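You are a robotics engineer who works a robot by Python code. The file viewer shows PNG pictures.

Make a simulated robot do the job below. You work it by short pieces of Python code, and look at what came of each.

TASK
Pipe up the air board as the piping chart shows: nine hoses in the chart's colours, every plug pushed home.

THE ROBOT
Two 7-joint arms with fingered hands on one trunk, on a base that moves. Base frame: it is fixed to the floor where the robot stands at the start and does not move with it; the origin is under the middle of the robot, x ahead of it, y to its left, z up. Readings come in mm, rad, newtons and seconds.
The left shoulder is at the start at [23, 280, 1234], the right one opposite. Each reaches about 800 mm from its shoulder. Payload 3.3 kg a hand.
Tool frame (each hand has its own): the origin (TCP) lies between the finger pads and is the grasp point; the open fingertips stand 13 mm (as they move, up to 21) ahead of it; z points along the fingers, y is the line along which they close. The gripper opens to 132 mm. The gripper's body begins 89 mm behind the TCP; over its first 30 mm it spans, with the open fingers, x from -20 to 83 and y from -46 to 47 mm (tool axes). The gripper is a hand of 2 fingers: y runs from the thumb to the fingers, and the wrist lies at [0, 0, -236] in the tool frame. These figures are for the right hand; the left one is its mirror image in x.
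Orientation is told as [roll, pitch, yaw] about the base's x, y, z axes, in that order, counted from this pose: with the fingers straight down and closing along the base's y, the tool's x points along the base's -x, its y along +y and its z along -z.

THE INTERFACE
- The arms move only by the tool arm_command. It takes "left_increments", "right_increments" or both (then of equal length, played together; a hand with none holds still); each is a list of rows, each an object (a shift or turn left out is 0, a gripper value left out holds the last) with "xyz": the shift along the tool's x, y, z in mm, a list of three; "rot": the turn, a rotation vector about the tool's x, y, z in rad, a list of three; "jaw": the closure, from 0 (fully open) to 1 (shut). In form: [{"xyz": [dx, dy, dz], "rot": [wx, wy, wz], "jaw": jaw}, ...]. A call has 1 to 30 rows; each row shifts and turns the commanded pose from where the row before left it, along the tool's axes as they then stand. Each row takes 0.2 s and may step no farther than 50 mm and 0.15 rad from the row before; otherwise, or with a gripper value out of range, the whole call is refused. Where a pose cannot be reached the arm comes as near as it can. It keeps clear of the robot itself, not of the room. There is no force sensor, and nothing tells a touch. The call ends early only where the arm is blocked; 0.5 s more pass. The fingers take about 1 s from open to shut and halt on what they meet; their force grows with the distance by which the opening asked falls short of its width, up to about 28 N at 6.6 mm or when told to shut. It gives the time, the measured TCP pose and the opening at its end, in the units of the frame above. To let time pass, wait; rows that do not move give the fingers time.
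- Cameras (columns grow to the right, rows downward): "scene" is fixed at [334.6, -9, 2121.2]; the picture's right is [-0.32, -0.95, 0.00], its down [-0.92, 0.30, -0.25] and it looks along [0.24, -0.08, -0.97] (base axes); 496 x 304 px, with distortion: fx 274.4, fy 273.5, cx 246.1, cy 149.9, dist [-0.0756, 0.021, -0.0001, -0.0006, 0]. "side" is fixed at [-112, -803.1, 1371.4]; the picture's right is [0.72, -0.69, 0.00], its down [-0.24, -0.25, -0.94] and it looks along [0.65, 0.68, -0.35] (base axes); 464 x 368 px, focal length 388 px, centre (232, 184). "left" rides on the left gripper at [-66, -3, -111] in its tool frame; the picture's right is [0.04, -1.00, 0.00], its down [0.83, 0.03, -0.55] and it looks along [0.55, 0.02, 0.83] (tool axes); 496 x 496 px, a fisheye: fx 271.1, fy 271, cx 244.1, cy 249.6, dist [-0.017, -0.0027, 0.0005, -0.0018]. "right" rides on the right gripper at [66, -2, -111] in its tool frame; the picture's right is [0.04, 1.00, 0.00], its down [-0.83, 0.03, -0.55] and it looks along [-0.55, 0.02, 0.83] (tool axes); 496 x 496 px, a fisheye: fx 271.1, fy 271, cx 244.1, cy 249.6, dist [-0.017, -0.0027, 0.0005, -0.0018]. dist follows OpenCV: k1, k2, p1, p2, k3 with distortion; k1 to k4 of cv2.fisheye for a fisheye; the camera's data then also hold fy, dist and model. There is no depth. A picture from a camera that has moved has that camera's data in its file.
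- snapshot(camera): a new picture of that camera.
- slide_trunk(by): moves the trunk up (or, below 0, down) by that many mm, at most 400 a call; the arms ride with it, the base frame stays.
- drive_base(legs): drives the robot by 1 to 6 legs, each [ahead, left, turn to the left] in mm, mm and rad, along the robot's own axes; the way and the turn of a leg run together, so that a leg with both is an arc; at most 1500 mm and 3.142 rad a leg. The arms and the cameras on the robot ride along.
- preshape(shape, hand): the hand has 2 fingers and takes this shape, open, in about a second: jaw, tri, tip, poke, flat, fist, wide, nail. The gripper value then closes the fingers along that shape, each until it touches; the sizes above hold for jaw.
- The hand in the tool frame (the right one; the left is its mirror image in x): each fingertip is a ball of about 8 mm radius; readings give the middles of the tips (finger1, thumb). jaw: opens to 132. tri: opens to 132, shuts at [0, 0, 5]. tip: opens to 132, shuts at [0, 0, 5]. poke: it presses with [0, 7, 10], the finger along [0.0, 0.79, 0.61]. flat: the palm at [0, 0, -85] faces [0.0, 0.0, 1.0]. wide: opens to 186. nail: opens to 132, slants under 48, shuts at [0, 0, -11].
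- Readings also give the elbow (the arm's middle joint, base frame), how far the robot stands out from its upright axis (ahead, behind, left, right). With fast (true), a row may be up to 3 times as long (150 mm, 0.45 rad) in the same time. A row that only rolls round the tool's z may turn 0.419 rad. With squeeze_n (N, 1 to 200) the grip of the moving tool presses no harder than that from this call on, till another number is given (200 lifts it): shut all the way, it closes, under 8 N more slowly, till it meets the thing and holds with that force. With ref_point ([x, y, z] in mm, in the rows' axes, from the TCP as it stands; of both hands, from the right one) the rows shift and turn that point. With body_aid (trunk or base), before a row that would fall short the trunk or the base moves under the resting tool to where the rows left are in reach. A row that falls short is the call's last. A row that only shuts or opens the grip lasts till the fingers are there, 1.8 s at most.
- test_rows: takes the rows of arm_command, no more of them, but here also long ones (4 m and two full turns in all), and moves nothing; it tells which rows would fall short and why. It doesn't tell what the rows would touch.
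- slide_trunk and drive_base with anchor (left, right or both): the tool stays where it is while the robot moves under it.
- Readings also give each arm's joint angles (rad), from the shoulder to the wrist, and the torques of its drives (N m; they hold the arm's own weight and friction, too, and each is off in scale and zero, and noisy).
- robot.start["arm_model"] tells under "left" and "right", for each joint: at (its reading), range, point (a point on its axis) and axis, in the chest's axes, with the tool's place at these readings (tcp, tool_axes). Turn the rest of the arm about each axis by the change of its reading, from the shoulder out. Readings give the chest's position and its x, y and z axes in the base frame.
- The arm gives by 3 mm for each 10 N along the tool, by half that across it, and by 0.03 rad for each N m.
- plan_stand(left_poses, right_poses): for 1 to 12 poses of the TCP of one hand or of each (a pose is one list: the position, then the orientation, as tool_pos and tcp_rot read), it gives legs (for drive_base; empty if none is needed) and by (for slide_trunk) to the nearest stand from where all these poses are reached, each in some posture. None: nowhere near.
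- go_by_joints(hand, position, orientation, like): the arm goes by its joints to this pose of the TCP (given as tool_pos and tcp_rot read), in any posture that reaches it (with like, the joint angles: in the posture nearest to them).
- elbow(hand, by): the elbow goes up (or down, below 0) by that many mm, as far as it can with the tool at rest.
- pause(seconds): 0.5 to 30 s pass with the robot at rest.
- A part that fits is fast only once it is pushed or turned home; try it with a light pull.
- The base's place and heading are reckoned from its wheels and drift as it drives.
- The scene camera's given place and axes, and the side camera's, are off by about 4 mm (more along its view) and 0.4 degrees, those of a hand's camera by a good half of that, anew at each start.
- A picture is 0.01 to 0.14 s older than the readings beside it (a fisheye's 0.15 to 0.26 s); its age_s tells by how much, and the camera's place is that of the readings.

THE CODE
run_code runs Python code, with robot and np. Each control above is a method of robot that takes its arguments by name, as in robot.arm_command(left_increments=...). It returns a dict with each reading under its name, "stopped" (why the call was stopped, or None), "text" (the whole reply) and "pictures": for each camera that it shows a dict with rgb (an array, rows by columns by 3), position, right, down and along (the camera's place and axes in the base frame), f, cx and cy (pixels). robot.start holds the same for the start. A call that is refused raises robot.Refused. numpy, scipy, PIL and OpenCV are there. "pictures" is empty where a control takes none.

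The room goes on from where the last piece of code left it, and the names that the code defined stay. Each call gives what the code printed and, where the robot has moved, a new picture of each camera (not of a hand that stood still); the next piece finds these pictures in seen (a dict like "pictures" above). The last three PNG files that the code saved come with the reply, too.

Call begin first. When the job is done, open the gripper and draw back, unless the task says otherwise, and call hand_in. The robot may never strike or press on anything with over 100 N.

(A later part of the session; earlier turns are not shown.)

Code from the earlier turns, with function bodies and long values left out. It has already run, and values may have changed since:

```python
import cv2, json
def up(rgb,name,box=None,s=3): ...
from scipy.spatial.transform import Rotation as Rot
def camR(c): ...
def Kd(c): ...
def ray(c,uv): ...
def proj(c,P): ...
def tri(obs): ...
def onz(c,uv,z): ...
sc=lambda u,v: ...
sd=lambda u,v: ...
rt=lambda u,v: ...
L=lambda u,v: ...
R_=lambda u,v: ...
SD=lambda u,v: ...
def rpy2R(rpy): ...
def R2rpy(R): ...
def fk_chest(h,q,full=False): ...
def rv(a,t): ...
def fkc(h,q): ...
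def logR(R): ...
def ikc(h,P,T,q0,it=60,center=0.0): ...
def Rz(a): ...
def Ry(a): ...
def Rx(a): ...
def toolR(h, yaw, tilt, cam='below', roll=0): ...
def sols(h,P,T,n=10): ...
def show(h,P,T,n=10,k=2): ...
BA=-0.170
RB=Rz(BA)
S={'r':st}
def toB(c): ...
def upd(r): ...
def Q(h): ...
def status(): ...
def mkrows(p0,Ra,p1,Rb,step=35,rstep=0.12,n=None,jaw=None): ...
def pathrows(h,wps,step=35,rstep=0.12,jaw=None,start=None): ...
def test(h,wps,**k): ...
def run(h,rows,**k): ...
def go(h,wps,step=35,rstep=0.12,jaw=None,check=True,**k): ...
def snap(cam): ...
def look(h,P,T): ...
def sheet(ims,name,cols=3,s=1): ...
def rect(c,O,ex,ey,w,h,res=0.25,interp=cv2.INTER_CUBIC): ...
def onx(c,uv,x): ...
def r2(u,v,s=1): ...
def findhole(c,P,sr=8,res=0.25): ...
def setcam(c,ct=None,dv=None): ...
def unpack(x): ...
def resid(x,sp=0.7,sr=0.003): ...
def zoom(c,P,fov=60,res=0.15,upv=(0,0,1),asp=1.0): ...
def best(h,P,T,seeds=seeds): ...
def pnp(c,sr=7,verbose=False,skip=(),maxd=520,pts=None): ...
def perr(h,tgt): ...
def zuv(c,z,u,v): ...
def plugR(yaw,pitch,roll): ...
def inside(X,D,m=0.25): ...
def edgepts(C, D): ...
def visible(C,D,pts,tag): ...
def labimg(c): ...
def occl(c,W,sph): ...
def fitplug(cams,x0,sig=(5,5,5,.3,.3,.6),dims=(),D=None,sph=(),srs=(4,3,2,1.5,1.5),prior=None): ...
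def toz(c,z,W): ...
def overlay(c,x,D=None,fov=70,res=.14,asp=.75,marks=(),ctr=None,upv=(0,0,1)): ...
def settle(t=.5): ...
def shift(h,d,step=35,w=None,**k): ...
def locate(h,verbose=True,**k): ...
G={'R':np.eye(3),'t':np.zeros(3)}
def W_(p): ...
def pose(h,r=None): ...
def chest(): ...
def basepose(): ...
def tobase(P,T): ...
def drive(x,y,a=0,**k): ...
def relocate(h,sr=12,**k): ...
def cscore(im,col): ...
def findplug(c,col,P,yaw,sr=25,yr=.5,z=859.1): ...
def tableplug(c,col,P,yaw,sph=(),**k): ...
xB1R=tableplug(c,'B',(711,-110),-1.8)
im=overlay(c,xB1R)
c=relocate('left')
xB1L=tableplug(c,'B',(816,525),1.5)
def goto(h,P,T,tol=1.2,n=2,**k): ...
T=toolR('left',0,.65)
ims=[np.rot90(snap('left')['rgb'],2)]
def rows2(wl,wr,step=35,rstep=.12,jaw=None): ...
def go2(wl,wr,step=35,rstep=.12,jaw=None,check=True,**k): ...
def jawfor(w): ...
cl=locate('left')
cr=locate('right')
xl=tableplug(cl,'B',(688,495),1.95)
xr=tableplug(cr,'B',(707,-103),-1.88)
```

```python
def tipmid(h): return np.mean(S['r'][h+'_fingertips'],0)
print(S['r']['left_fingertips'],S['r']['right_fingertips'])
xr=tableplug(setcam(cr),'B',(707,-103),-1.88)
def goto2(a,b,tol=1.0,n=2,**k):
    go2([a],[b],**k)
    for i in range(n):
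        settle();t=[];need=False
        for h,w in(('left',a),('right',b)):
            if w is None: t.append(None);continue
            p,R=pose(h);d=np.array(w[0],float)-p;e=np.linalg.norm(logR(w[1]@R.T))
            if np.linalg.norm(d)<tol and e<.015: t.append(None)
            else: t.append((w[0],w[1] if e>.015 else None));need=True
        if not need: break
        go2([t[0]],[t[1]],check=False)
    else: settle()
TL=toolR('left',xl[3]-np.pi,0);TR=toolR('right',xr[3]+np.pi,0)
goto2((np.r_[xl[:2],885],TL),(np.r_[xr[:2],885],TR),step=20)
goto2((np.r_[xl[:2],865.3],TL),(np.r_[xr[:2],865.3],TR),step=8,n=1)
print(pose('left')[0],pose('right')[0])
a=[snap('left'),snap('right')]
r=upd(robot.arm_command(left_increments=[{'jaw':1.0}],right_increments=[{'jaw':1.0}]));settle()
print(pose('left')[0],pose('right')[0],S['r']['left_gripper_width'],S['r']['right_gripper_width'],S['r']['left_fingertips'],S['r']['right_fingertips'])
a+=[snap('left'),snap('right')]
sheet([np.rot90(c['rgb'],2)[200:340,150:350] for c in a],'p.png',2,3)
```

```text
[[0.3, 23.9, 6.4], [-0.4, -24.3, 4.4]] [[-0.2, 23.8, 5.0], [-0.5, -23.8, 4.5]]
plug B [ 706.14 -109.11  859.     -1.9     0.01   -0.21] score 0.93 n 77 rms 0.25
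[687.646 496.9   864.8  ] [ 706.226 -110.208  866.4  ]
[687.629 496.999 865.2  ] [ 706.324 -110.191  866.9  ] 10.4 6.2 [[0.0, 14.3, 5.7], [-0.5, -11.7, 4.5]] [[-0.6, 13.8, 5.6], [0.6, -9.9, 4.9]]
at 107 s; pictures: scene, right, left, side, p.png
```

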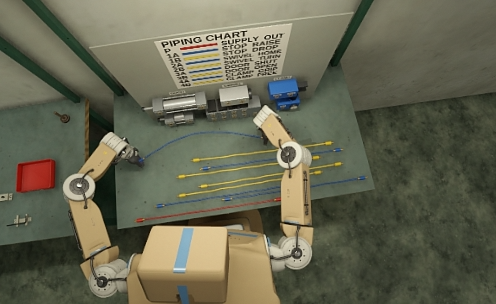

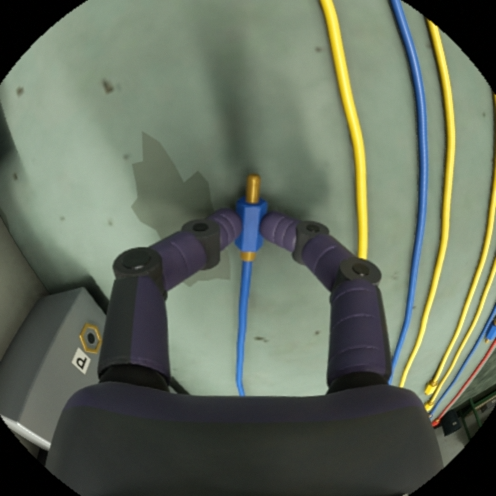

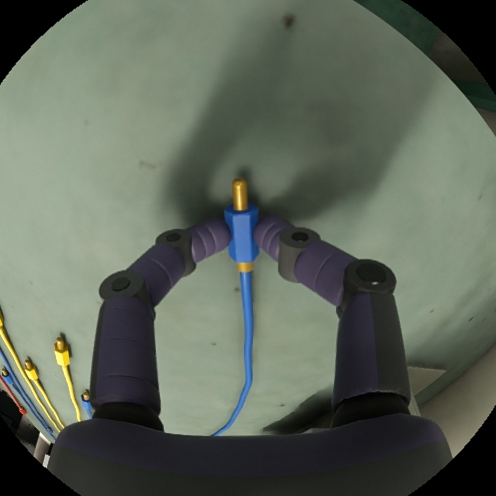

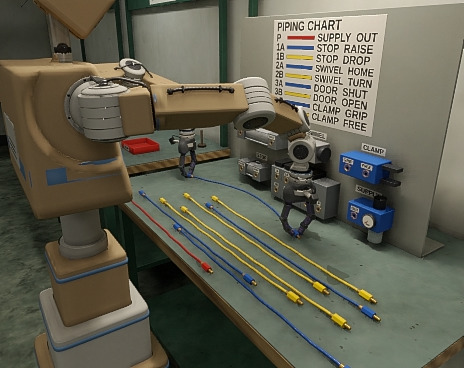

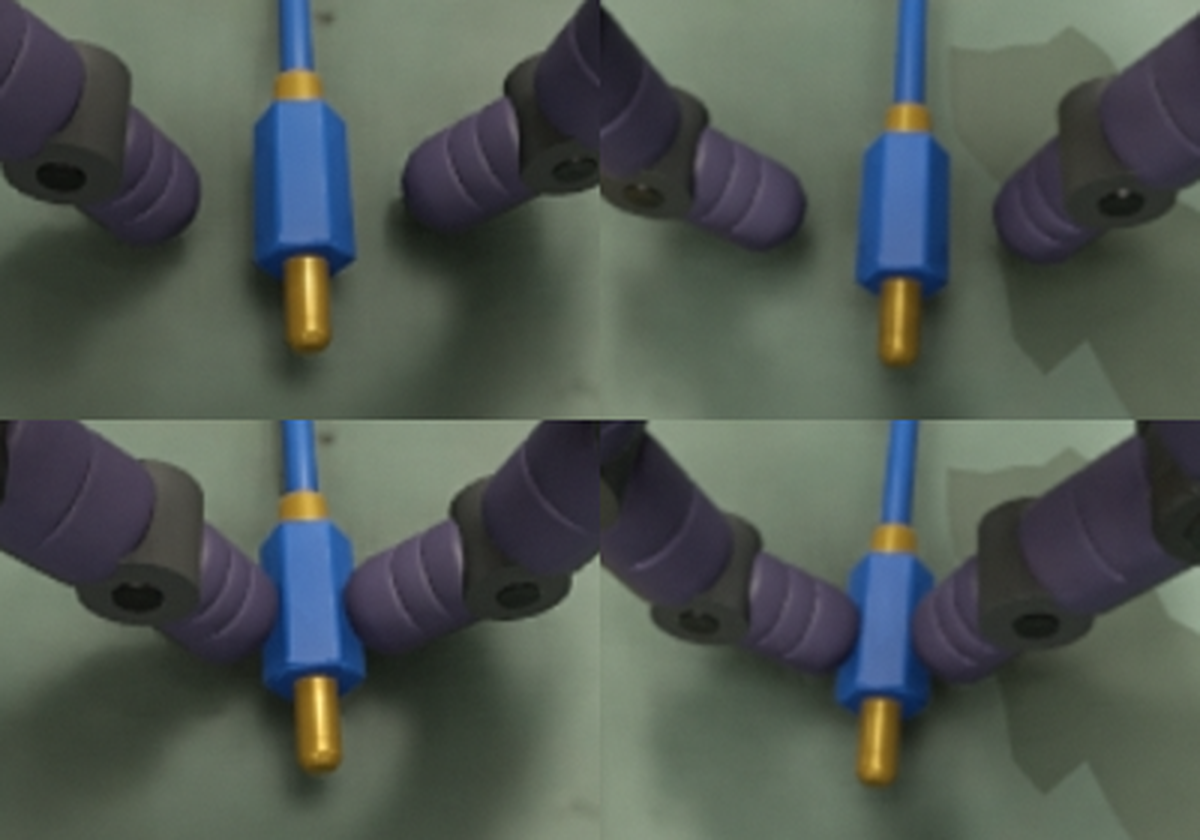

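```python
def shift2(dl,dr,step=35,**k):
    return go2([None if dl is None else (pose('left')[0]+dl,None)],[None if dr is None else (pose('right')[0]+dr,None)],step=step,check=False,**k)
shift2([0,0,25],[0,0,25],6);settle()
print(pose('left')[0],pose('right')[0],S['r']['left_gripper_width'],S['r']['right_gripper_width'],S['r']['left_fingertips'],S['r']['right_fingertips'])
a=[snap('left'),snap('right')]
sheet([np.rot90(c['rgb'],2)[200:340,150:350] for c in a],'p.png',2,3)
```

```text
[686.868 497.883 887.7  ] [ 706.845 -109.087  889.6  ] 0.0 0.1 [[0.7, 6.6, 4.8], [0.3, -3.4, 2.3]] [[-0.5, 6.5, 5.2], [0.8, -2.4, 3.7]]
at 109 s; pictures: scene, right, left, side, p.png
```

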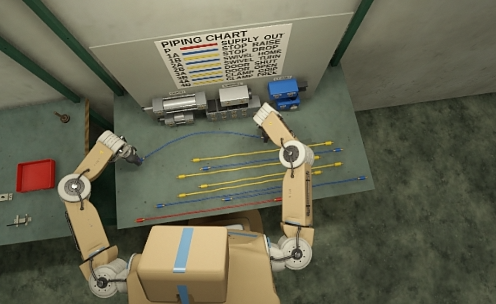

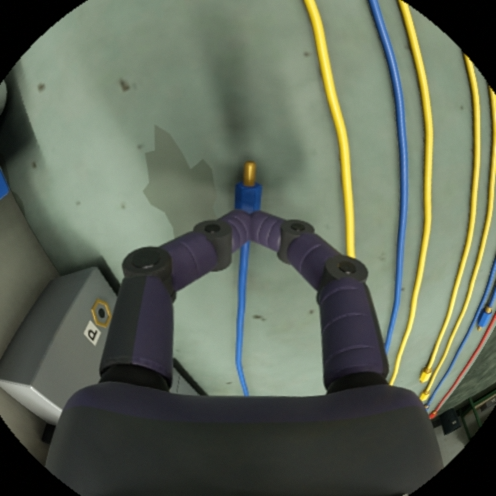

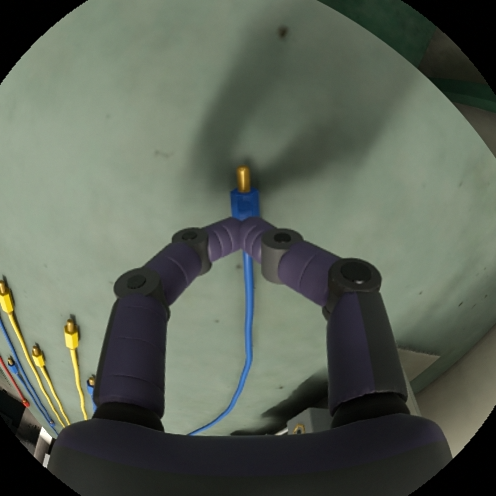

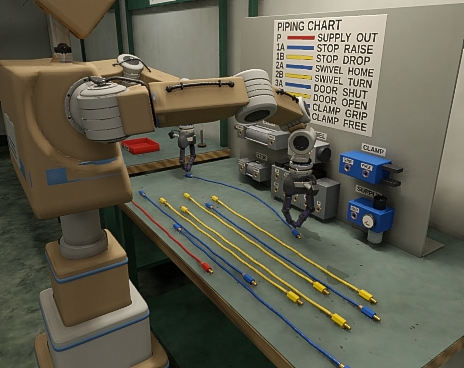

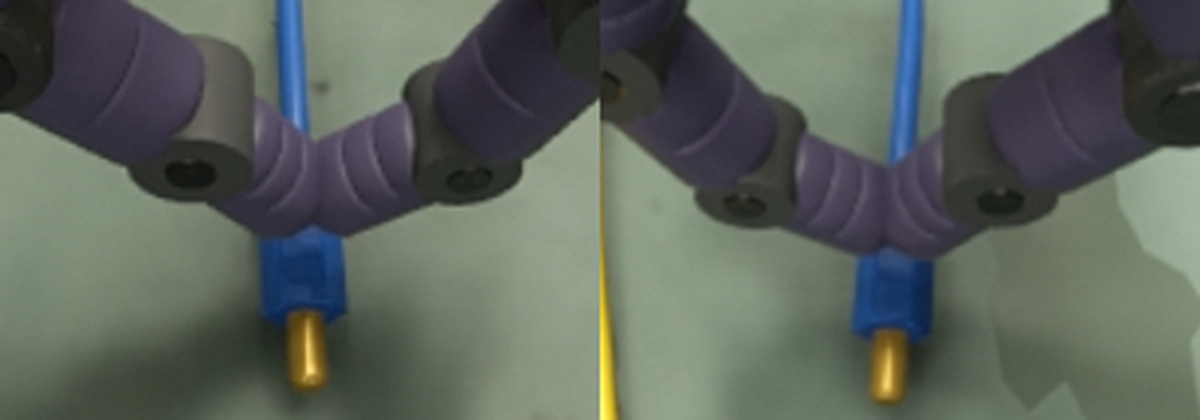

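```python
shift2([0,0,35],[0,0,35],15)
r=upd(robot.preshape(shape='nail',hand='left'));r=upd(robot.preshape(shape='nail',hand='right'))
ims=[]
for j in [0.5,0.64,0.72,0.8,0.88,0.95]:
    r=upd(robot.arm_command(left_increments=[{'jaw':j}],right_increments=[{'jaw':j}]));settle()
    print(j,S['r']['left_gripper_width'],S['r']['right_gripper_width'],S['r']['left_fingertips'],S['r']['right_fingertips'])
    ims.append(np.rot90(snap('left')['rgb'],2)[40:340,60:440])
print(pose('left')[0],pose('right')[0])
sheet(ims,'p.png',3,1.3)
```

```text
0.5 65.9 66.5 [[-0.5, 41.4, 1.0], [0.6, -40.9, 2.5]] [[-0.5, 41.0, 2.1], [0.0, -41.1, 1.4]]
0.64 49.0 48.6 [[-0.9, 31.7, -10.7], [0.0, -32.4, -11.3]] [[0.0, 31.6, -11.4], [0.5, -31.8, -11.3]]
0.72 34.1 34.3 [[0.6, 26.1, -10.9], [0.2, -26.7, -10.4]] [[-0.6, 26.4, -11.8], [0.3, -27.1, -11.3]]
0.8 24.8 25.1 [[-0.4, 21.0, -11.3], [0.4, -21.9, -11.0]] [[-0.2, 20.3, -11.6], [-0.7, -21.6, -10.7]]
0.88 14.2 15.5 [[0.3, 15.3, -10.9], [0.2, -15.9, -11.6]] [[-0.2, 16.6, -10.9], [-0.2, -16.6, -11.4]]
0.95 5.6 6.3 [[0.4, 11.4, -11.4], [-0.1, -10.8, -10.8]] [[0.3, 10.7, -12.1], [-0.7, -10.6, -11.0]]
[687.612 497.098 925.   ] [ 704.927 -110.329  925.6  ]
at 122 s; pictures: scene, right, left, side, p.png
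```

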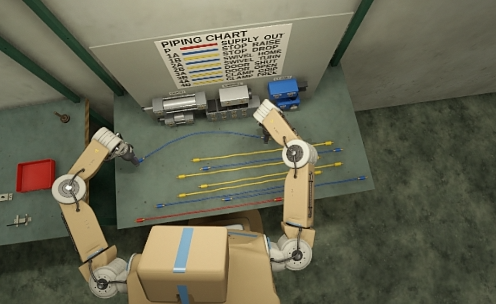

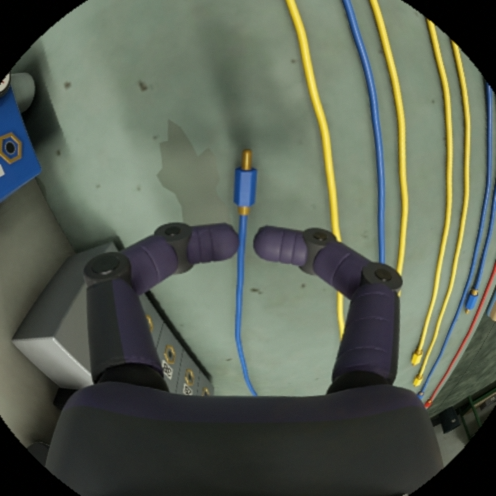

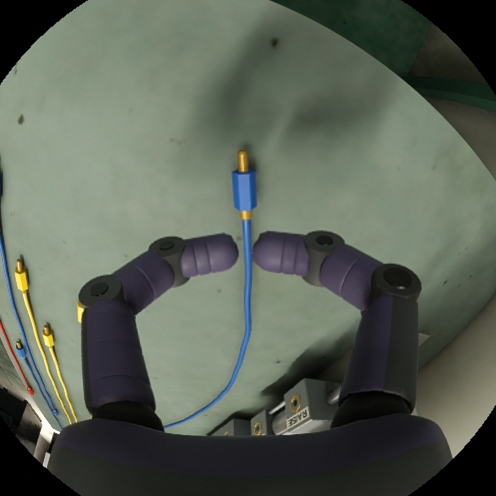

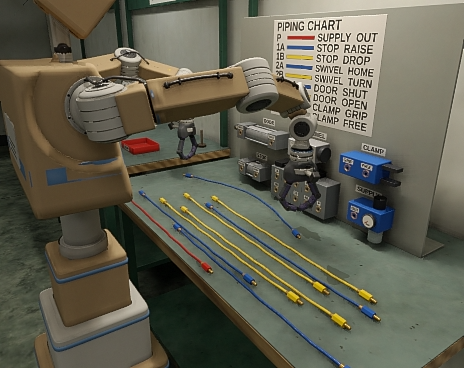

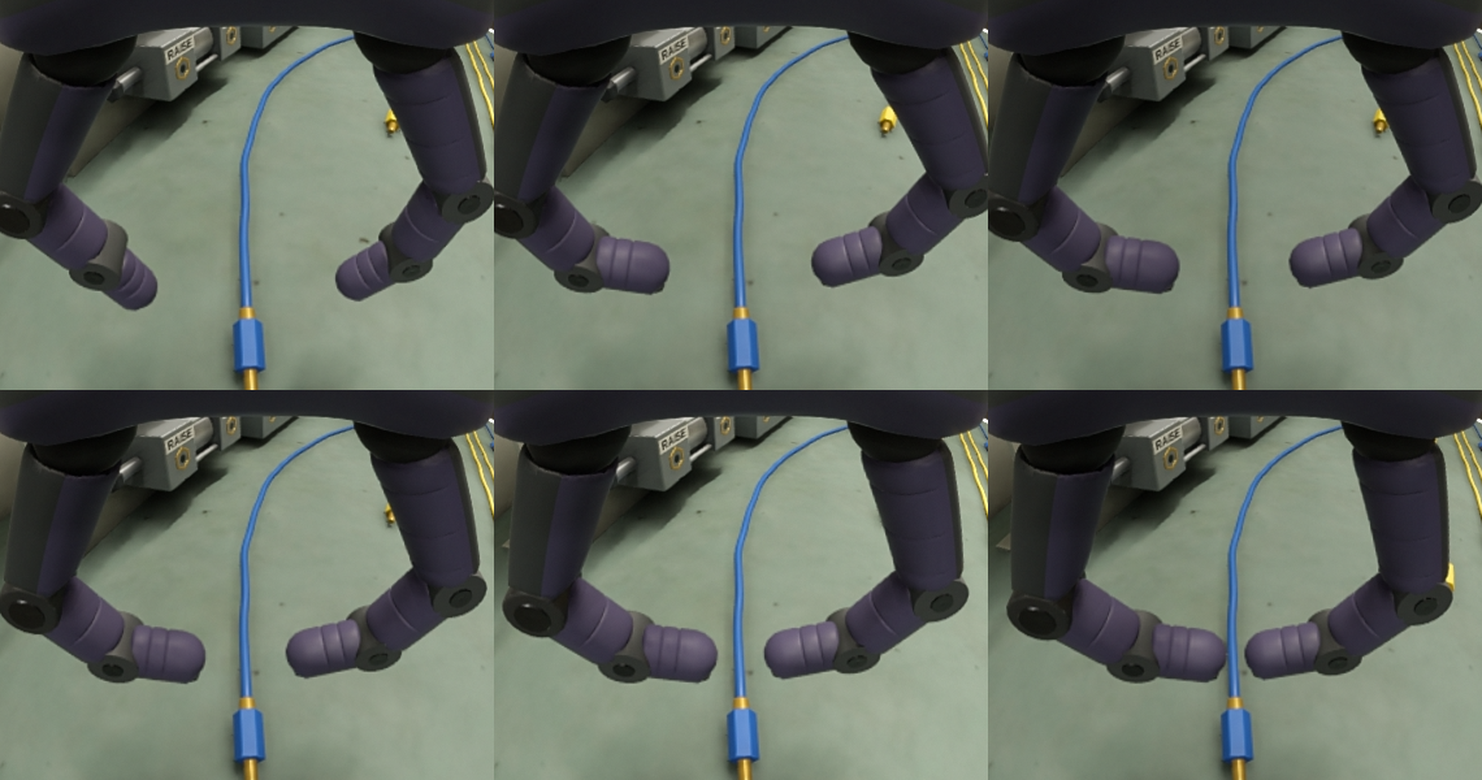

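```python
def grip(h,j,sq=None):
    k={} if sq is None else {'squeeze_n':sq}
    return upd(robot.arm_command(**{h+'_increments':[{'jaw':float(j)}]},**k))
def hs(h,tag=''):
    f=np.array(S['r'][h+'_fingertips']);print(tag,pose(h)[0].round(1),'w',S['r'][h+'_gripper_width'],'tips',f.tolist(),'d %.1f'%(f[0,1]-f[1,1]))
crop=lambda c:np.rot90(c['rgb'],2)[200:340,150:350]
upd(robot.preshape(shape='jaw',hand='left'));grip('left',jawfor(28));settle()
cl=setcam(snap('left'));xl=tableplug(cl,'B',(688,497),2.0)
TL=toolR('left',xl[3]-np.pi,0)
goto('left',np.r_[xl[:2],878],TL,step=20)
ims=[]
for dz in (-10,-2,-2,-2,-2):
    shift('left',[0,0,dz],5);settle();hs('left',dz)
ims.append(crop(snap('left')))
sheet(ims,'p.png',1,3)
```

```text
plug B [688.34 497.64 859.03   2.04   0.03  -0.06] score 0.97 n 75 rms 0.23
-10 [689.2 497.  869.5] w 27.7 tips [[0.9, 22.2, 5.2], [-0.3, -23.5, 4.9]] d 45.7
-2 [689.7 497.3 866.1] w 27.7 tips [[0.9, 22.2, 5.2], [-0.3, -23.5, 4.9]] d 45.7
-2 [688.2 496.7 863.8] w 28.0 tips [[0.9, 22.2, 5.2], [-0.3, -23.5, 4.9]] d 45.7
-2 [688.2 496.7 863.7] w 28.7 tips [[0.9, 22.2, 5.2], [-0.3, -23.5, 4.9]] d 45.7
-2 [688.5 496.7 863.5] w 28.3 tips [[0.9, 22.2, 5.2], [-0.2, -22.8, 4.1]] d 45.0
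at 135 s; pictures: scene, left, side, p.png
```

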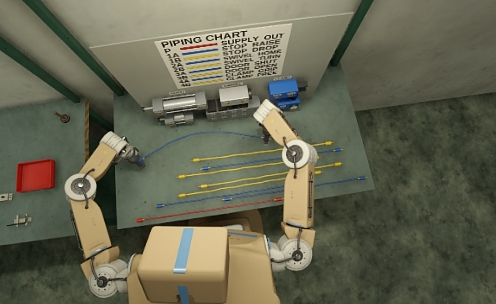

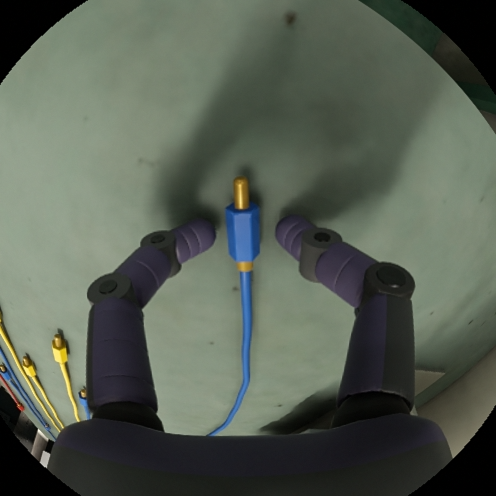

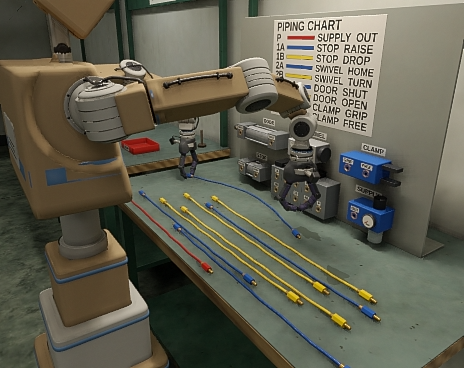

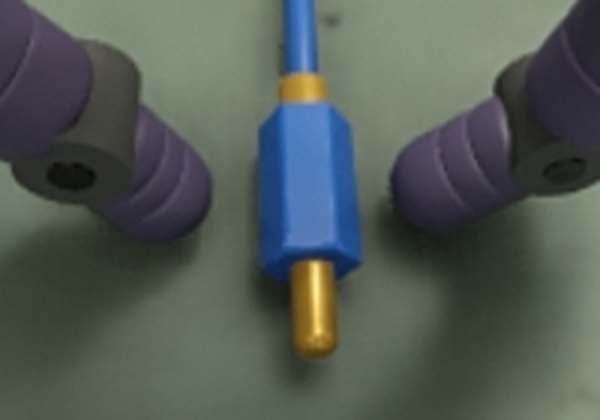

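```python
shift('left',[0,0,2],5);settle();hs('left')
grip('left',1,8);settle();hs('left','shut');ims=[crop(snap('left'))]
shift('left',[0,0,10],4);settle();hs('left','up10');ims.append(crop(snap('left')))
settle(3);hs('left','wait');ims.append(crop(snap('left')))
sheet(ims,'p.png',3,2.5)
```

```text
[688.6 496.7 863.9] w 26.6 tips [[0.9, 22.2, 5.2], [-0.2, -22.8, 4.1]] d 45.0
shut [689.6 497.2 863.4] w 13.3 tips [[0.5, 13.4, 3.6], [0.7, -13.1, 3.8]] d 26.5
up10 [688.5 495.7 872.5] w 7.9 tips [[0.0, 8.1, 3.7], [0.2, -8.1, 3.2]] d 16.2
wait [687.9 497.1 873.8] w 5.6 tips [[-0.3, 6.6, 3.3], [0.2, -8.1, 3.2]] d 14.7
at 142 s; pictures: scene, left, side, p.png
```

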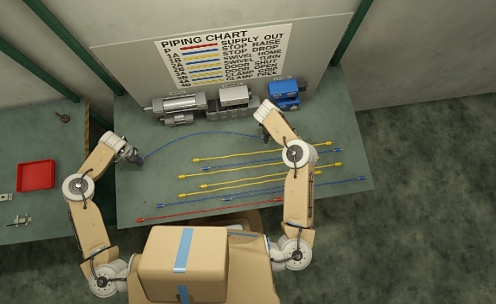

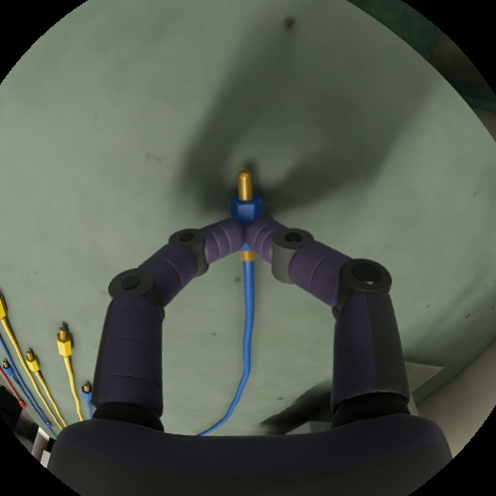

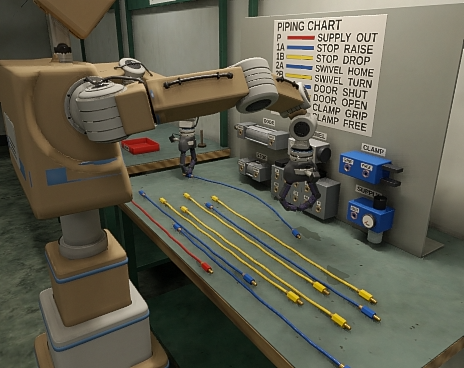

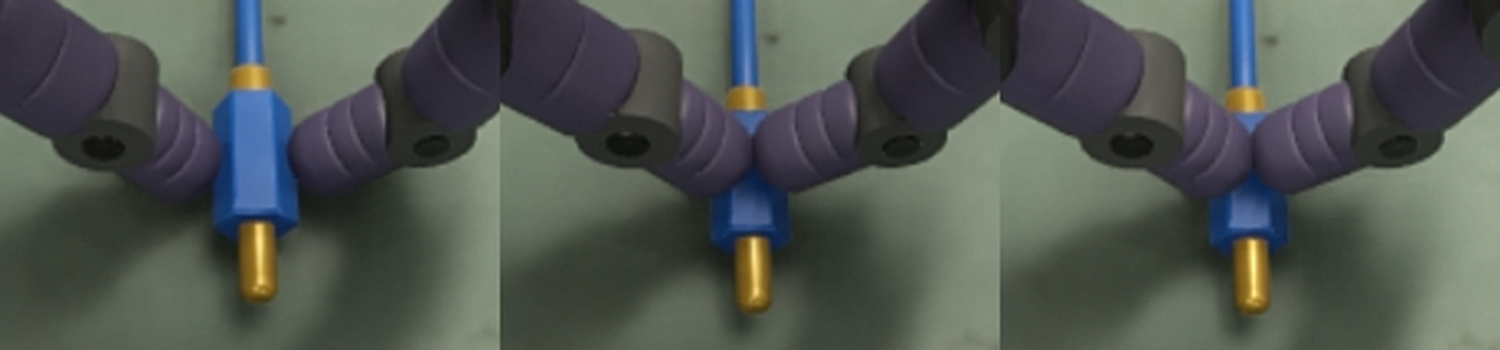

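```python
grip('left',.8);shift('left',[0,0,30],15)
upd(robot.preshape(shape='nail',hand='left'));grip('left',.79);settle();hs('left')
cl=setcam(snap('left'));xl=tableplug(cl,'B',(688,497),2.0)
TL=toolR('left',xl[3]-np.pi,0)
goto('left',np.r_[xl[:2],862],TL,step=20)
for dz in (-7,-2,-2,-2,-2):
    shift('left',[0,0,dz],5);settle();hs('left',dz)
crop=lambda c:np.rot90(c['rgb'],2)[180:340,130:370]
ims=[crop(snap('left'))]
grip('left',1,5);settle();hs('left','shut');ims.append(crop(snap('left')))
shift('left',[0,0,16],8);settle();hs('left','up');ims.append(crop(snap('left')))
settle(3);hs('left','wait');ims.append(crop(snap('left')))
sheet(ims,'p.png',2,3)
```

```text
[688.6 496.1 900.6] w 26.9 tips [[0.2, 22.7, -10.7], [0.3, -22.3, -11.0]] d 45.0
plug B [688.56 498.41 858.94   2.04   0.04  -0.16] score 0.99 n 73 rms 0.26
-7 [689.4 498.1 855.6] w 26.9 tips [[0.2, 22.7, -10.7], [0.3, -22.3, -11.0]] d 45.0
-2 [688.9 498.8 854.7] w 26.9 tips [[0.2, 22.7, -10.7], [0.3, -22.3, -11.0]] d 45.0
-2 [688.7 498.9 852.4] w 26.9 tips [[0.2, 22.7, -10.7], [0.3, -22.3, -11.0]] d 45.0
-2 [689.8 498.  850.2] w 26.9 tips [[0.2, 22.7, -10.7], [0.3, -22.3, -11.0]] d 45.0
-2 [689.  498.6 848.9] w 26.9 tips [[0.2, 22.7, -10.7], [0.3, -22.3, -11.0]] d 45.0
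shut [689.1 498.7 849. ] w 11.0 tips [[-0.1, 12.8, -11.4], [0.0, -15.3, -11.9]] d 28.1
up [689.1 498.8 864.3] w 10.8 tips [[0.4, 12.2, -10.9], [-0.6, -14.4, -11.3]] d 26.6
wait [689.1 498.8 864.3] w 10.8 tips [[0.4, 12.2, -10.9], [-0.6, -14.4, -11.3]] d 26.6
at 163 s; pictures: scene, left, side, p.png
```

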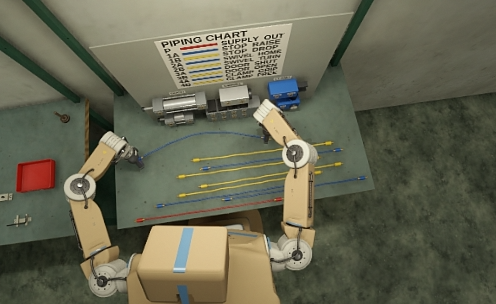

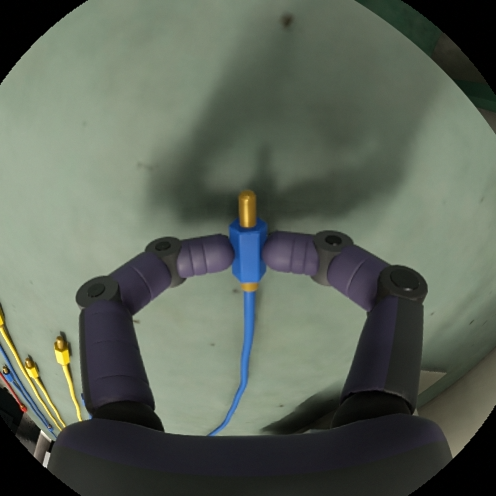

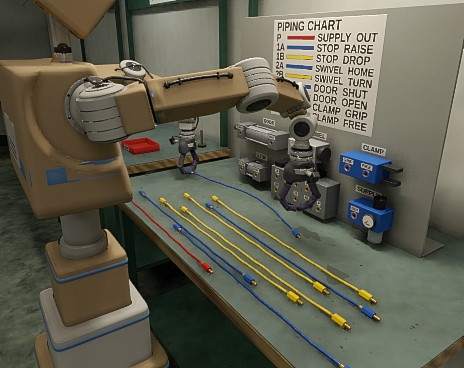

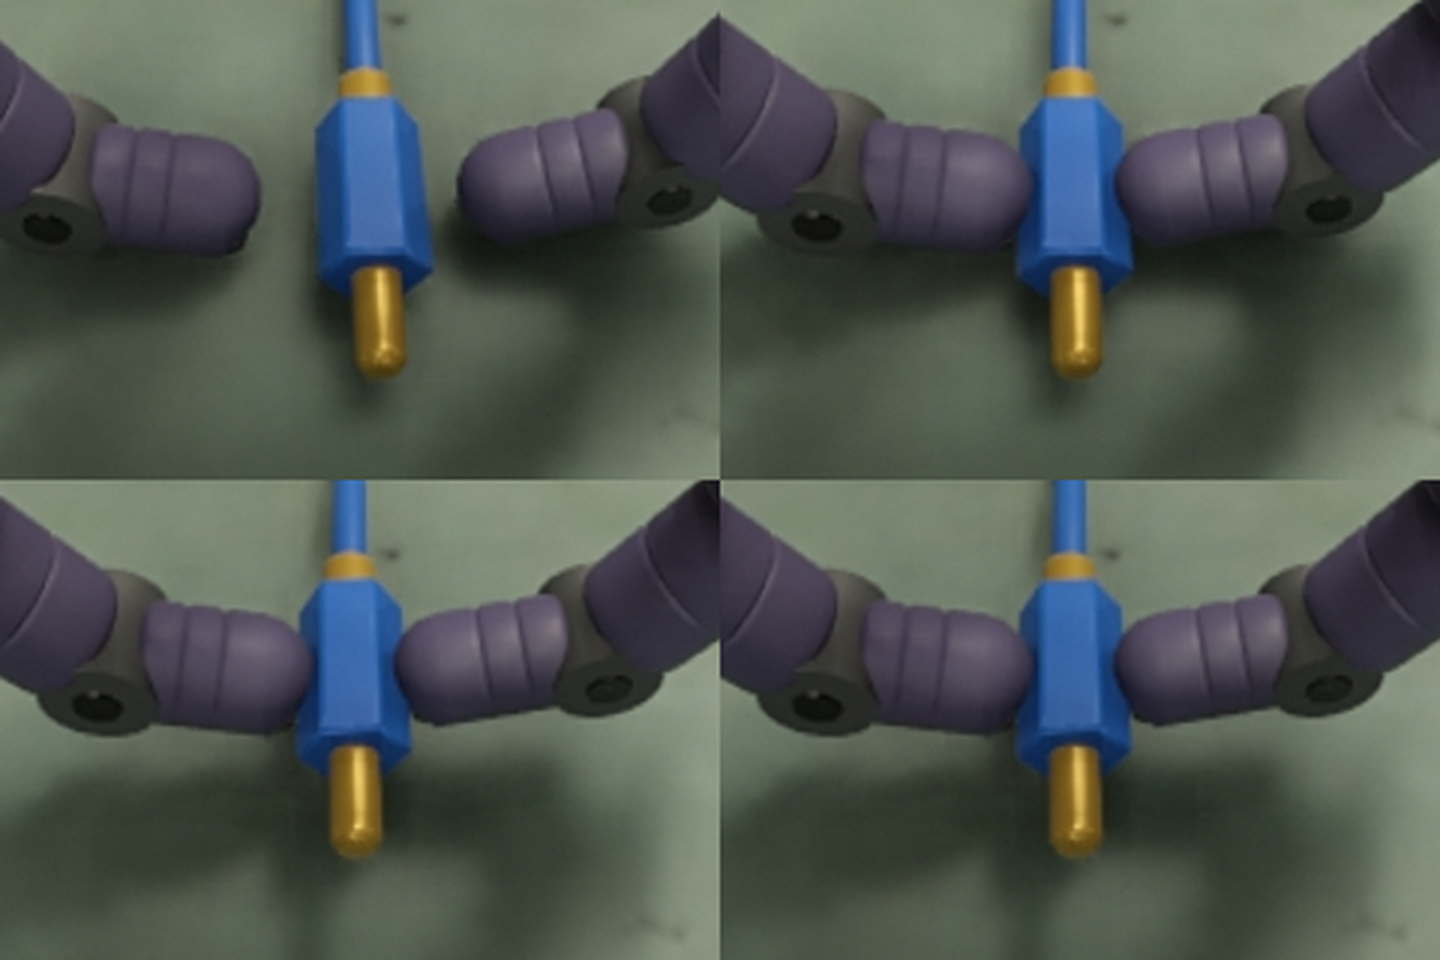

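```python
def fsph(c,h=None,rd=None,r=8.8):
    h=h or c['h'];p,R=(c.get('tp2',c['tp']),c.get('tR2',c['tR'])) if h==c['h'] else pose(h)
    out=[]
    for f in S['r'][h+'_fingertips']:
        f=np.array(f);sg=np.sign(f[1]);d=np.array([0,sg*.98,-.2]) if S['r'][h+'_shape']=='nail' else np.array([0,sg*.7,-.7])
        for s in (0,6,12,20): out.append((p+R@(f+d*s),r if s<15 else r+3))
    return out
def x2T(x): return x[:3].copy(),plugR(*x[3:6])
def T2x(P,R):
    y,p,r=Rot.from_matrix(R).as_euler('ZYX');return np.r_[P,y,-p,r]
def inhand(c,x):
    p,R=c.get('tp2',c['tp']),c.get('tR2',c['tR']);P,Rp=x2T(x);return R.T@(P-p),R.T@Rp
def fromhand(c,ih):
    p,R=c.get('tp2',c['tp']),c.get('tR2',c['tR']);return T2x(p+R@ih[0],R@ih[1])
ims=[]
c=setcam(snap('left'));x0=np.r_[c['tp']+[0,0,10],xl[3:]]
for sq in (5,12,20,200):
    grip('left',1,sq);settle(1.5);hs('left',sq)
    c=setcam(snap('left'));x0,inf=fitplug([c],x0,sig=(3,3,3,.2,.2,.3),sph=fsph(c));ih=inhand(c,x0)
    print(x0.round(2),ih[0].round(1),ih[1][:,0].round(3),inf['n'],round(inf['rms'],2),inf['sd'].round(2));ims.append(overlay(c,x0))
sheet(ims,'p.png',2)
```

```text
5 [689.1 498.8 864.3] w 10.8 tips [[0.4, 12.2, -10.9], [-0.6, -14.4, -11.3]] d 26.6
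[691.28 497.34 871.69   2.11   0.11  -0.01] [ 2.2 -1.2 -7.4] [-0.991  0.079 -0.111] 31 0.3 [0.33 0.71 1.27 0.01 0.05 0.04]
12 [689.1 498.8 864.3] w 8.3 tips [[-0.3, 11.6, -11.4], [-0.9, -14.1, -11.8]] d 25.7
[691.07 497.83 869.53   2.12   0.13  -0.06] [ 1.7 -1.3 -5.2] [-0.987  0.088 -0.132] 30 0.3 [0.39 0.83 1.54 0.01 0.05 0.04]
20 [689.1 498.8 864.3] w 6.6 tips [[-0.3, 11.6, -11.4], [-0.5, -12.7, -10.7]] d 24.3
[691.24 497.02 867.63   2.13   0.06  -0.02] [ 2.5 -1.1 -3.3] [-0.994  0.092 -0.063] 32 0.26 [0.29 0.62 1.13 0.01 0.05 0.03]
200 [689.1 498.9 864.3] w 5.9 tips [[-0.3, 11.6, -11.4], [-0.5, -12.7, -10.7]] d 24.3
[691.47 496.6  866.84   2.13   0.04  -0.01] [ 3.1 -1.1 -2.5] [-0.995  0.093 -0.038] 29 0.3 [0.26 0.55 0.99 0.01 0.04 0.03]
at 171 s; pictures: scene, left, side, p.png
```

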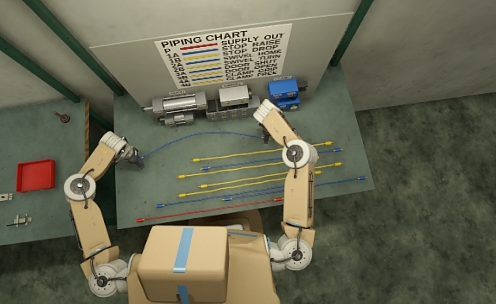

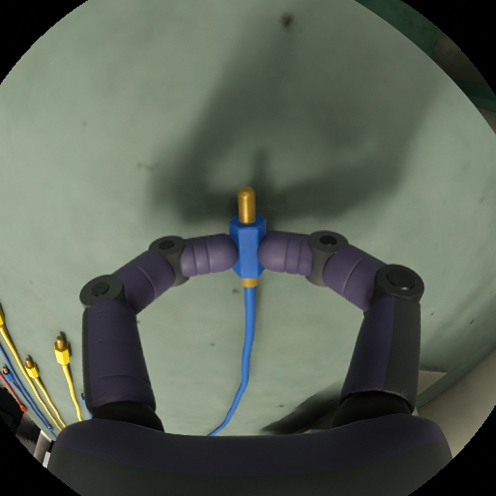

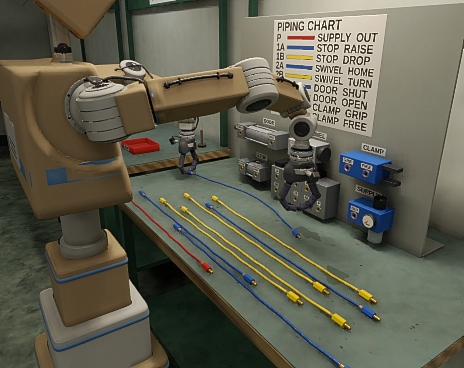

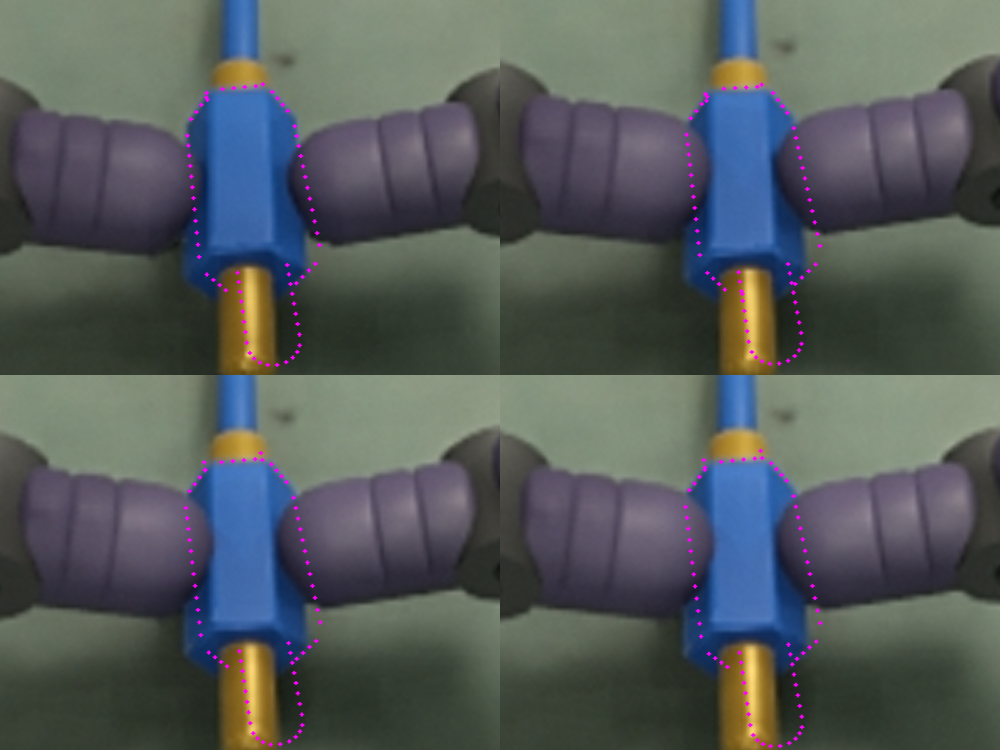

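```python
def touchdown(h,zexp,step=2,maxn=6,press=1.5):
    # go down until the reading stops following
    p=pose(h)[0];shift(h,[0,0,zexp+3-p[2]],6);settle();z0=pose(h)[0][2];zc=z0;log=[z0]
    for i in range(maxn):
        shift(h,[0,0,-step],5);settle();zc-=step;z=pose(h)[0][2];log.append(z)
        if z-zc>press+1: break
    print('touchdown',np.round(log,1),'cmd',round(zc,1));return z,z-zc
grip('right',.79,200);settle()
cr=setcam(snap('right'));xr=tableplug(cr,'B',(706,-109),-1.9)
TR=toolR('right',xr[3]+np.pi,.52)
tipoff=np.array([0,0,-11.])
goto('right',np.r_[xr[:2],875]-TR@tipoff,TR,step=20)
zexp=(np.array([0,0,860.])-TR@tipoff)[2];print(zexp)
z,pr=touchdown('right',zexp)
shift('right',[0,0,pr-1.5]);settle();hs('right')
ims=[crop(snap('right'))]
grip('right',1,5);settle();hs('right','shut');ims.append(crop(snap('right')))
shift('right',[0,0,16],8);settle();hs('right','up');ims.append(crop(snap('right')))
settle(3);hs('right','wait');ims.append(crop(snap('right')))
sheet(ims,'p.png',2,3)
```

```text
plug B [ 703.99 -108.28  859.04   -1.92    0.01    0.18] score 0.94 n 75 rms 0.23
850.4539890235459
touchdown [855.2 852.7 851.4 849.9 849.7 849.6] cmd 845.2
 [ 706.9 -100.5  850.9] w 27.2 tips [[-0.1, 21.8, -9.8], [0.3, -23.2, -10.4]] d 45.0
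shut [ 706.4 -101.7  849.2] w 13.0 tips [[0.5, 12.2, -12.0], [0.1, -16.0, -12.4]] d 28.2
up [ 707.4 -100.3  863.1] w 10.7 tips [[-0.1, 12.5, -11.1], [0.0, -15.1, -10.8]] d 27.6
wait [ 707.3 -100.2  863.1] w 10.7 tips [[-0.1, 12.5, -11.1], [0.0, -15.1, -10.8]] d 27.6
at 190 s; pictures: scene, right, side, p.png
```

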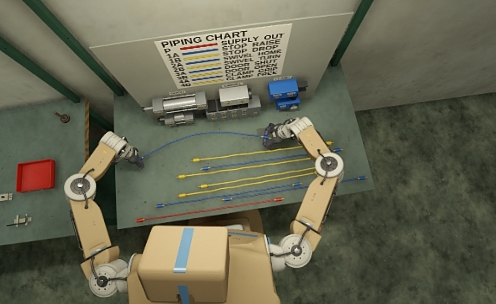

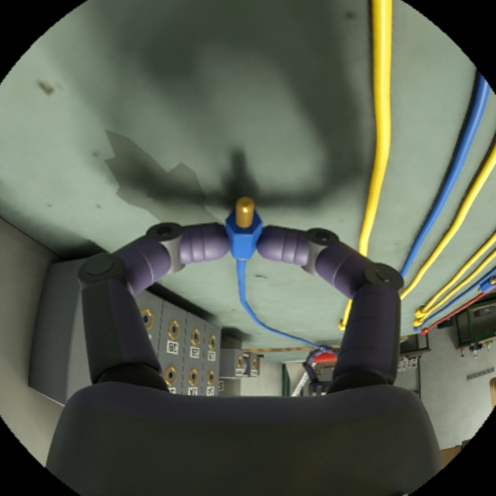

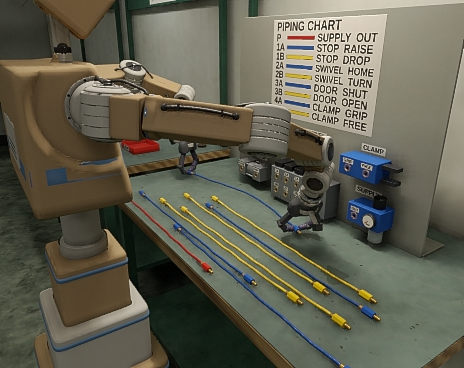

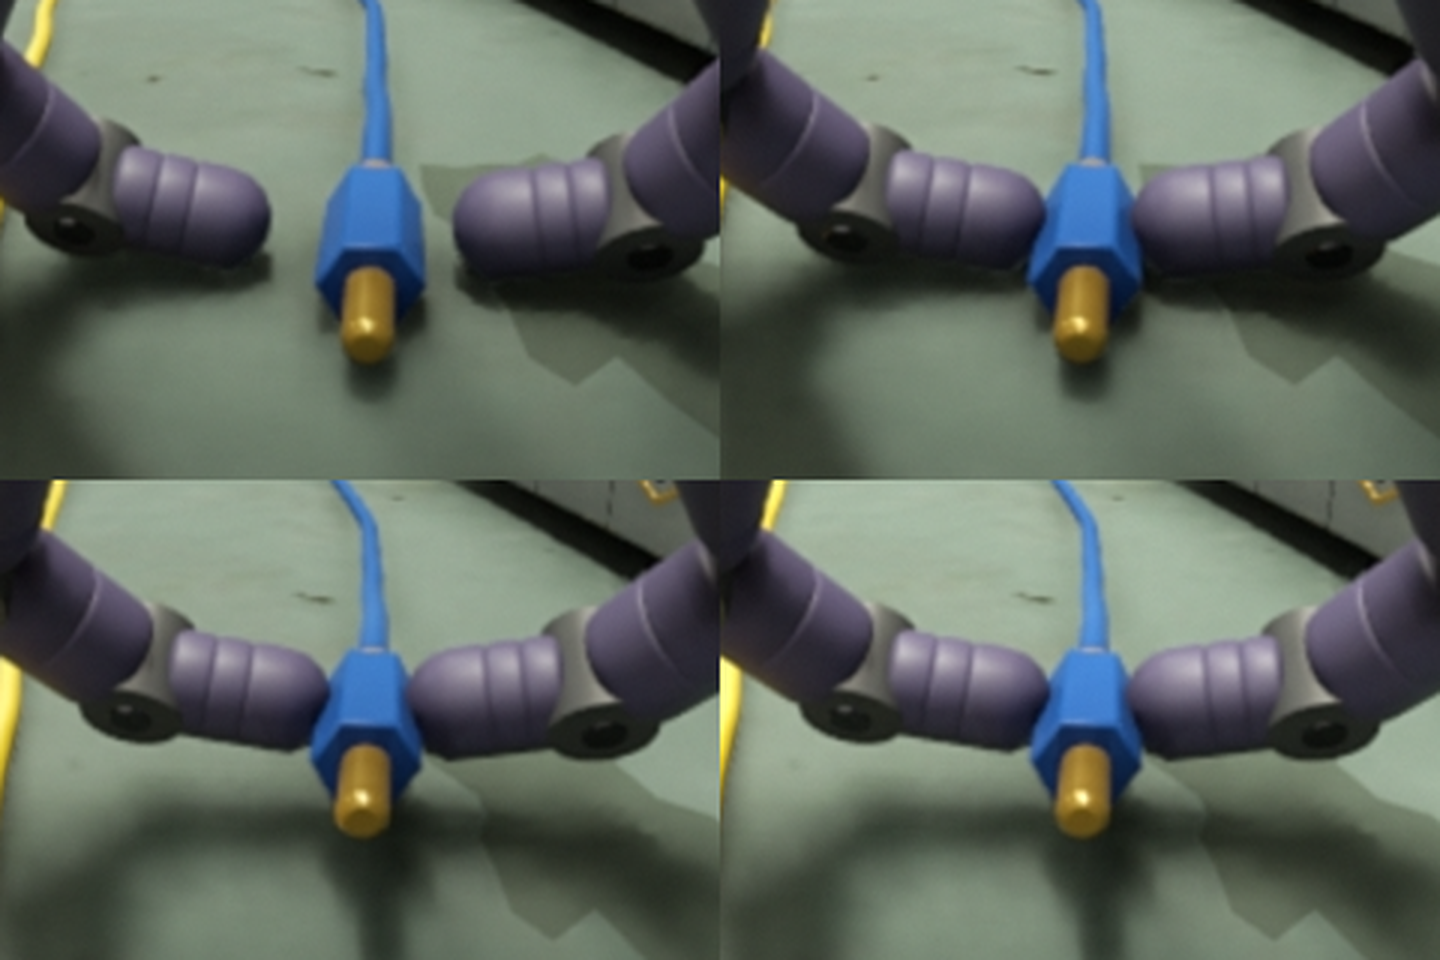

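```python
shift2([0,0,30],[0,0,30],10);settle()
ims=[crop(snap('right'))];CS=[setcam(snap('right'))]
for sq in (10,16,200):
    grip('right',1,sq);settle(3);hs('right',sq);CS.append(setcam(snap('right')));ims.append(crop(CS[-1]))
CL=setcam(snap('left'))
sheet(ims,'p.png',2,3)
```

```text
10 [ 706.5 -101.2  895.5] w 9.5 tips [[-0.1, 12.5, -11.1], [0.0, -15.1, -10.8]] d 27.6
16 [ 706.5 -101.3  895.6] w 8.6 tips [[-0.1, 12.5, -11.1], [0.0, -15.1, -10.8]] d 27.6
200 [ 706.5 -101.2  895.5] w 8.0 tips [[0.7, 12.7, -10.1], [0.0, -15.1, -10.8]] d 27.8
at 203 s; pictures: scene, right, left, side, p.png
```

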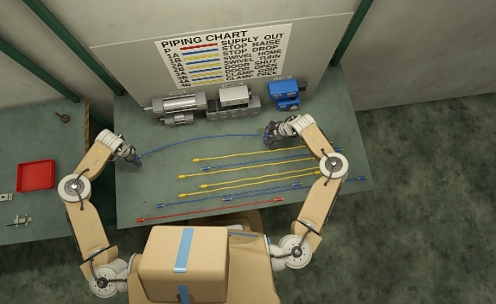

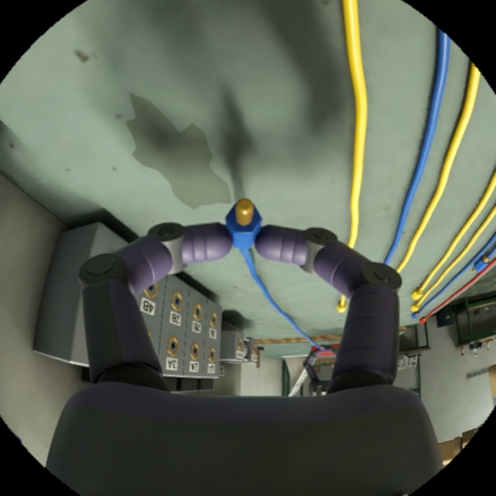

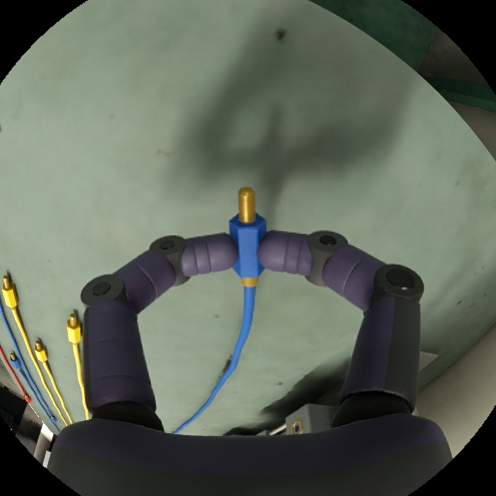

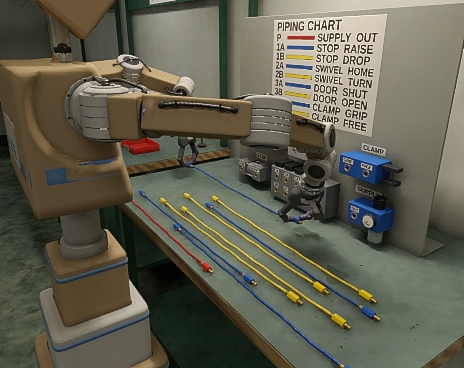

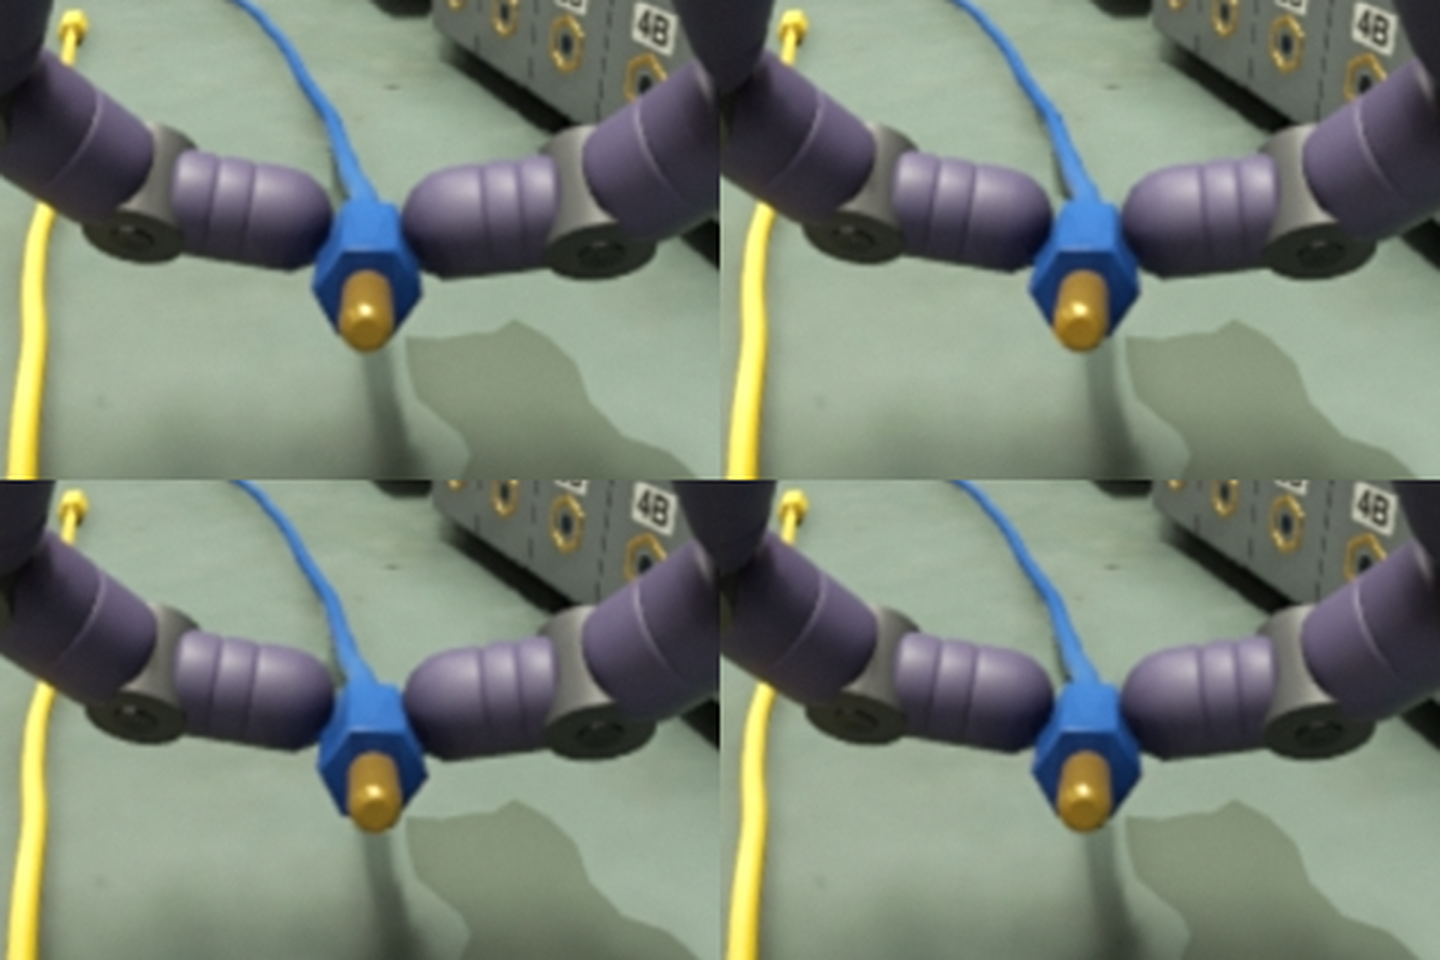

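```python
def pinch(h):
    p,R=pose(h);return p+R@tipoff
def tp(P,T): return (np.array(P,float)-T@tipoff,T)
TL=toolR('left',-np.pi/2,0);TR=toolR('right',np.pi/2,.40)
go2([(pose('left')[0]+[0,0,70],None),tp((545,503,965),TL)],[(pose('right')[0]+[0,0,70],None),tp((545,-119,965),TR)],step=25)
drive(195,30)
c=relocate('right');status();print(pinch('left'),pinch('right'))
```

```text
t 208.4 base [196.539  37.796  -0.004] chest [ 204.647   33.709 1228.5  ] out [415.0, 307.0, 543.0, 602.0]
left [542.9 347.3 951.2] z [ 0.005  0.    -1.   ] y [-1.    -0.003 -0.005] w 4.5 q [ 2.05  0.8  -2.09  2.08 -1.26  0.18 -0.34] el [ 429.  505. 1312.]
right [ 541.6 -271.3  954.4] z [-0.004  0.385 -0.923] y [-1.     0.001  0.005] w 7.0 q [ 1.9   1.12 -1.95  1.96 -1.13  0.35 -0.68] el [ 363. -497. 1268.]
[542.805 347.349 962.2  ] [ 541.646 -275.514  964.553]
at 208 s; pictures: scene, right, left, side
```

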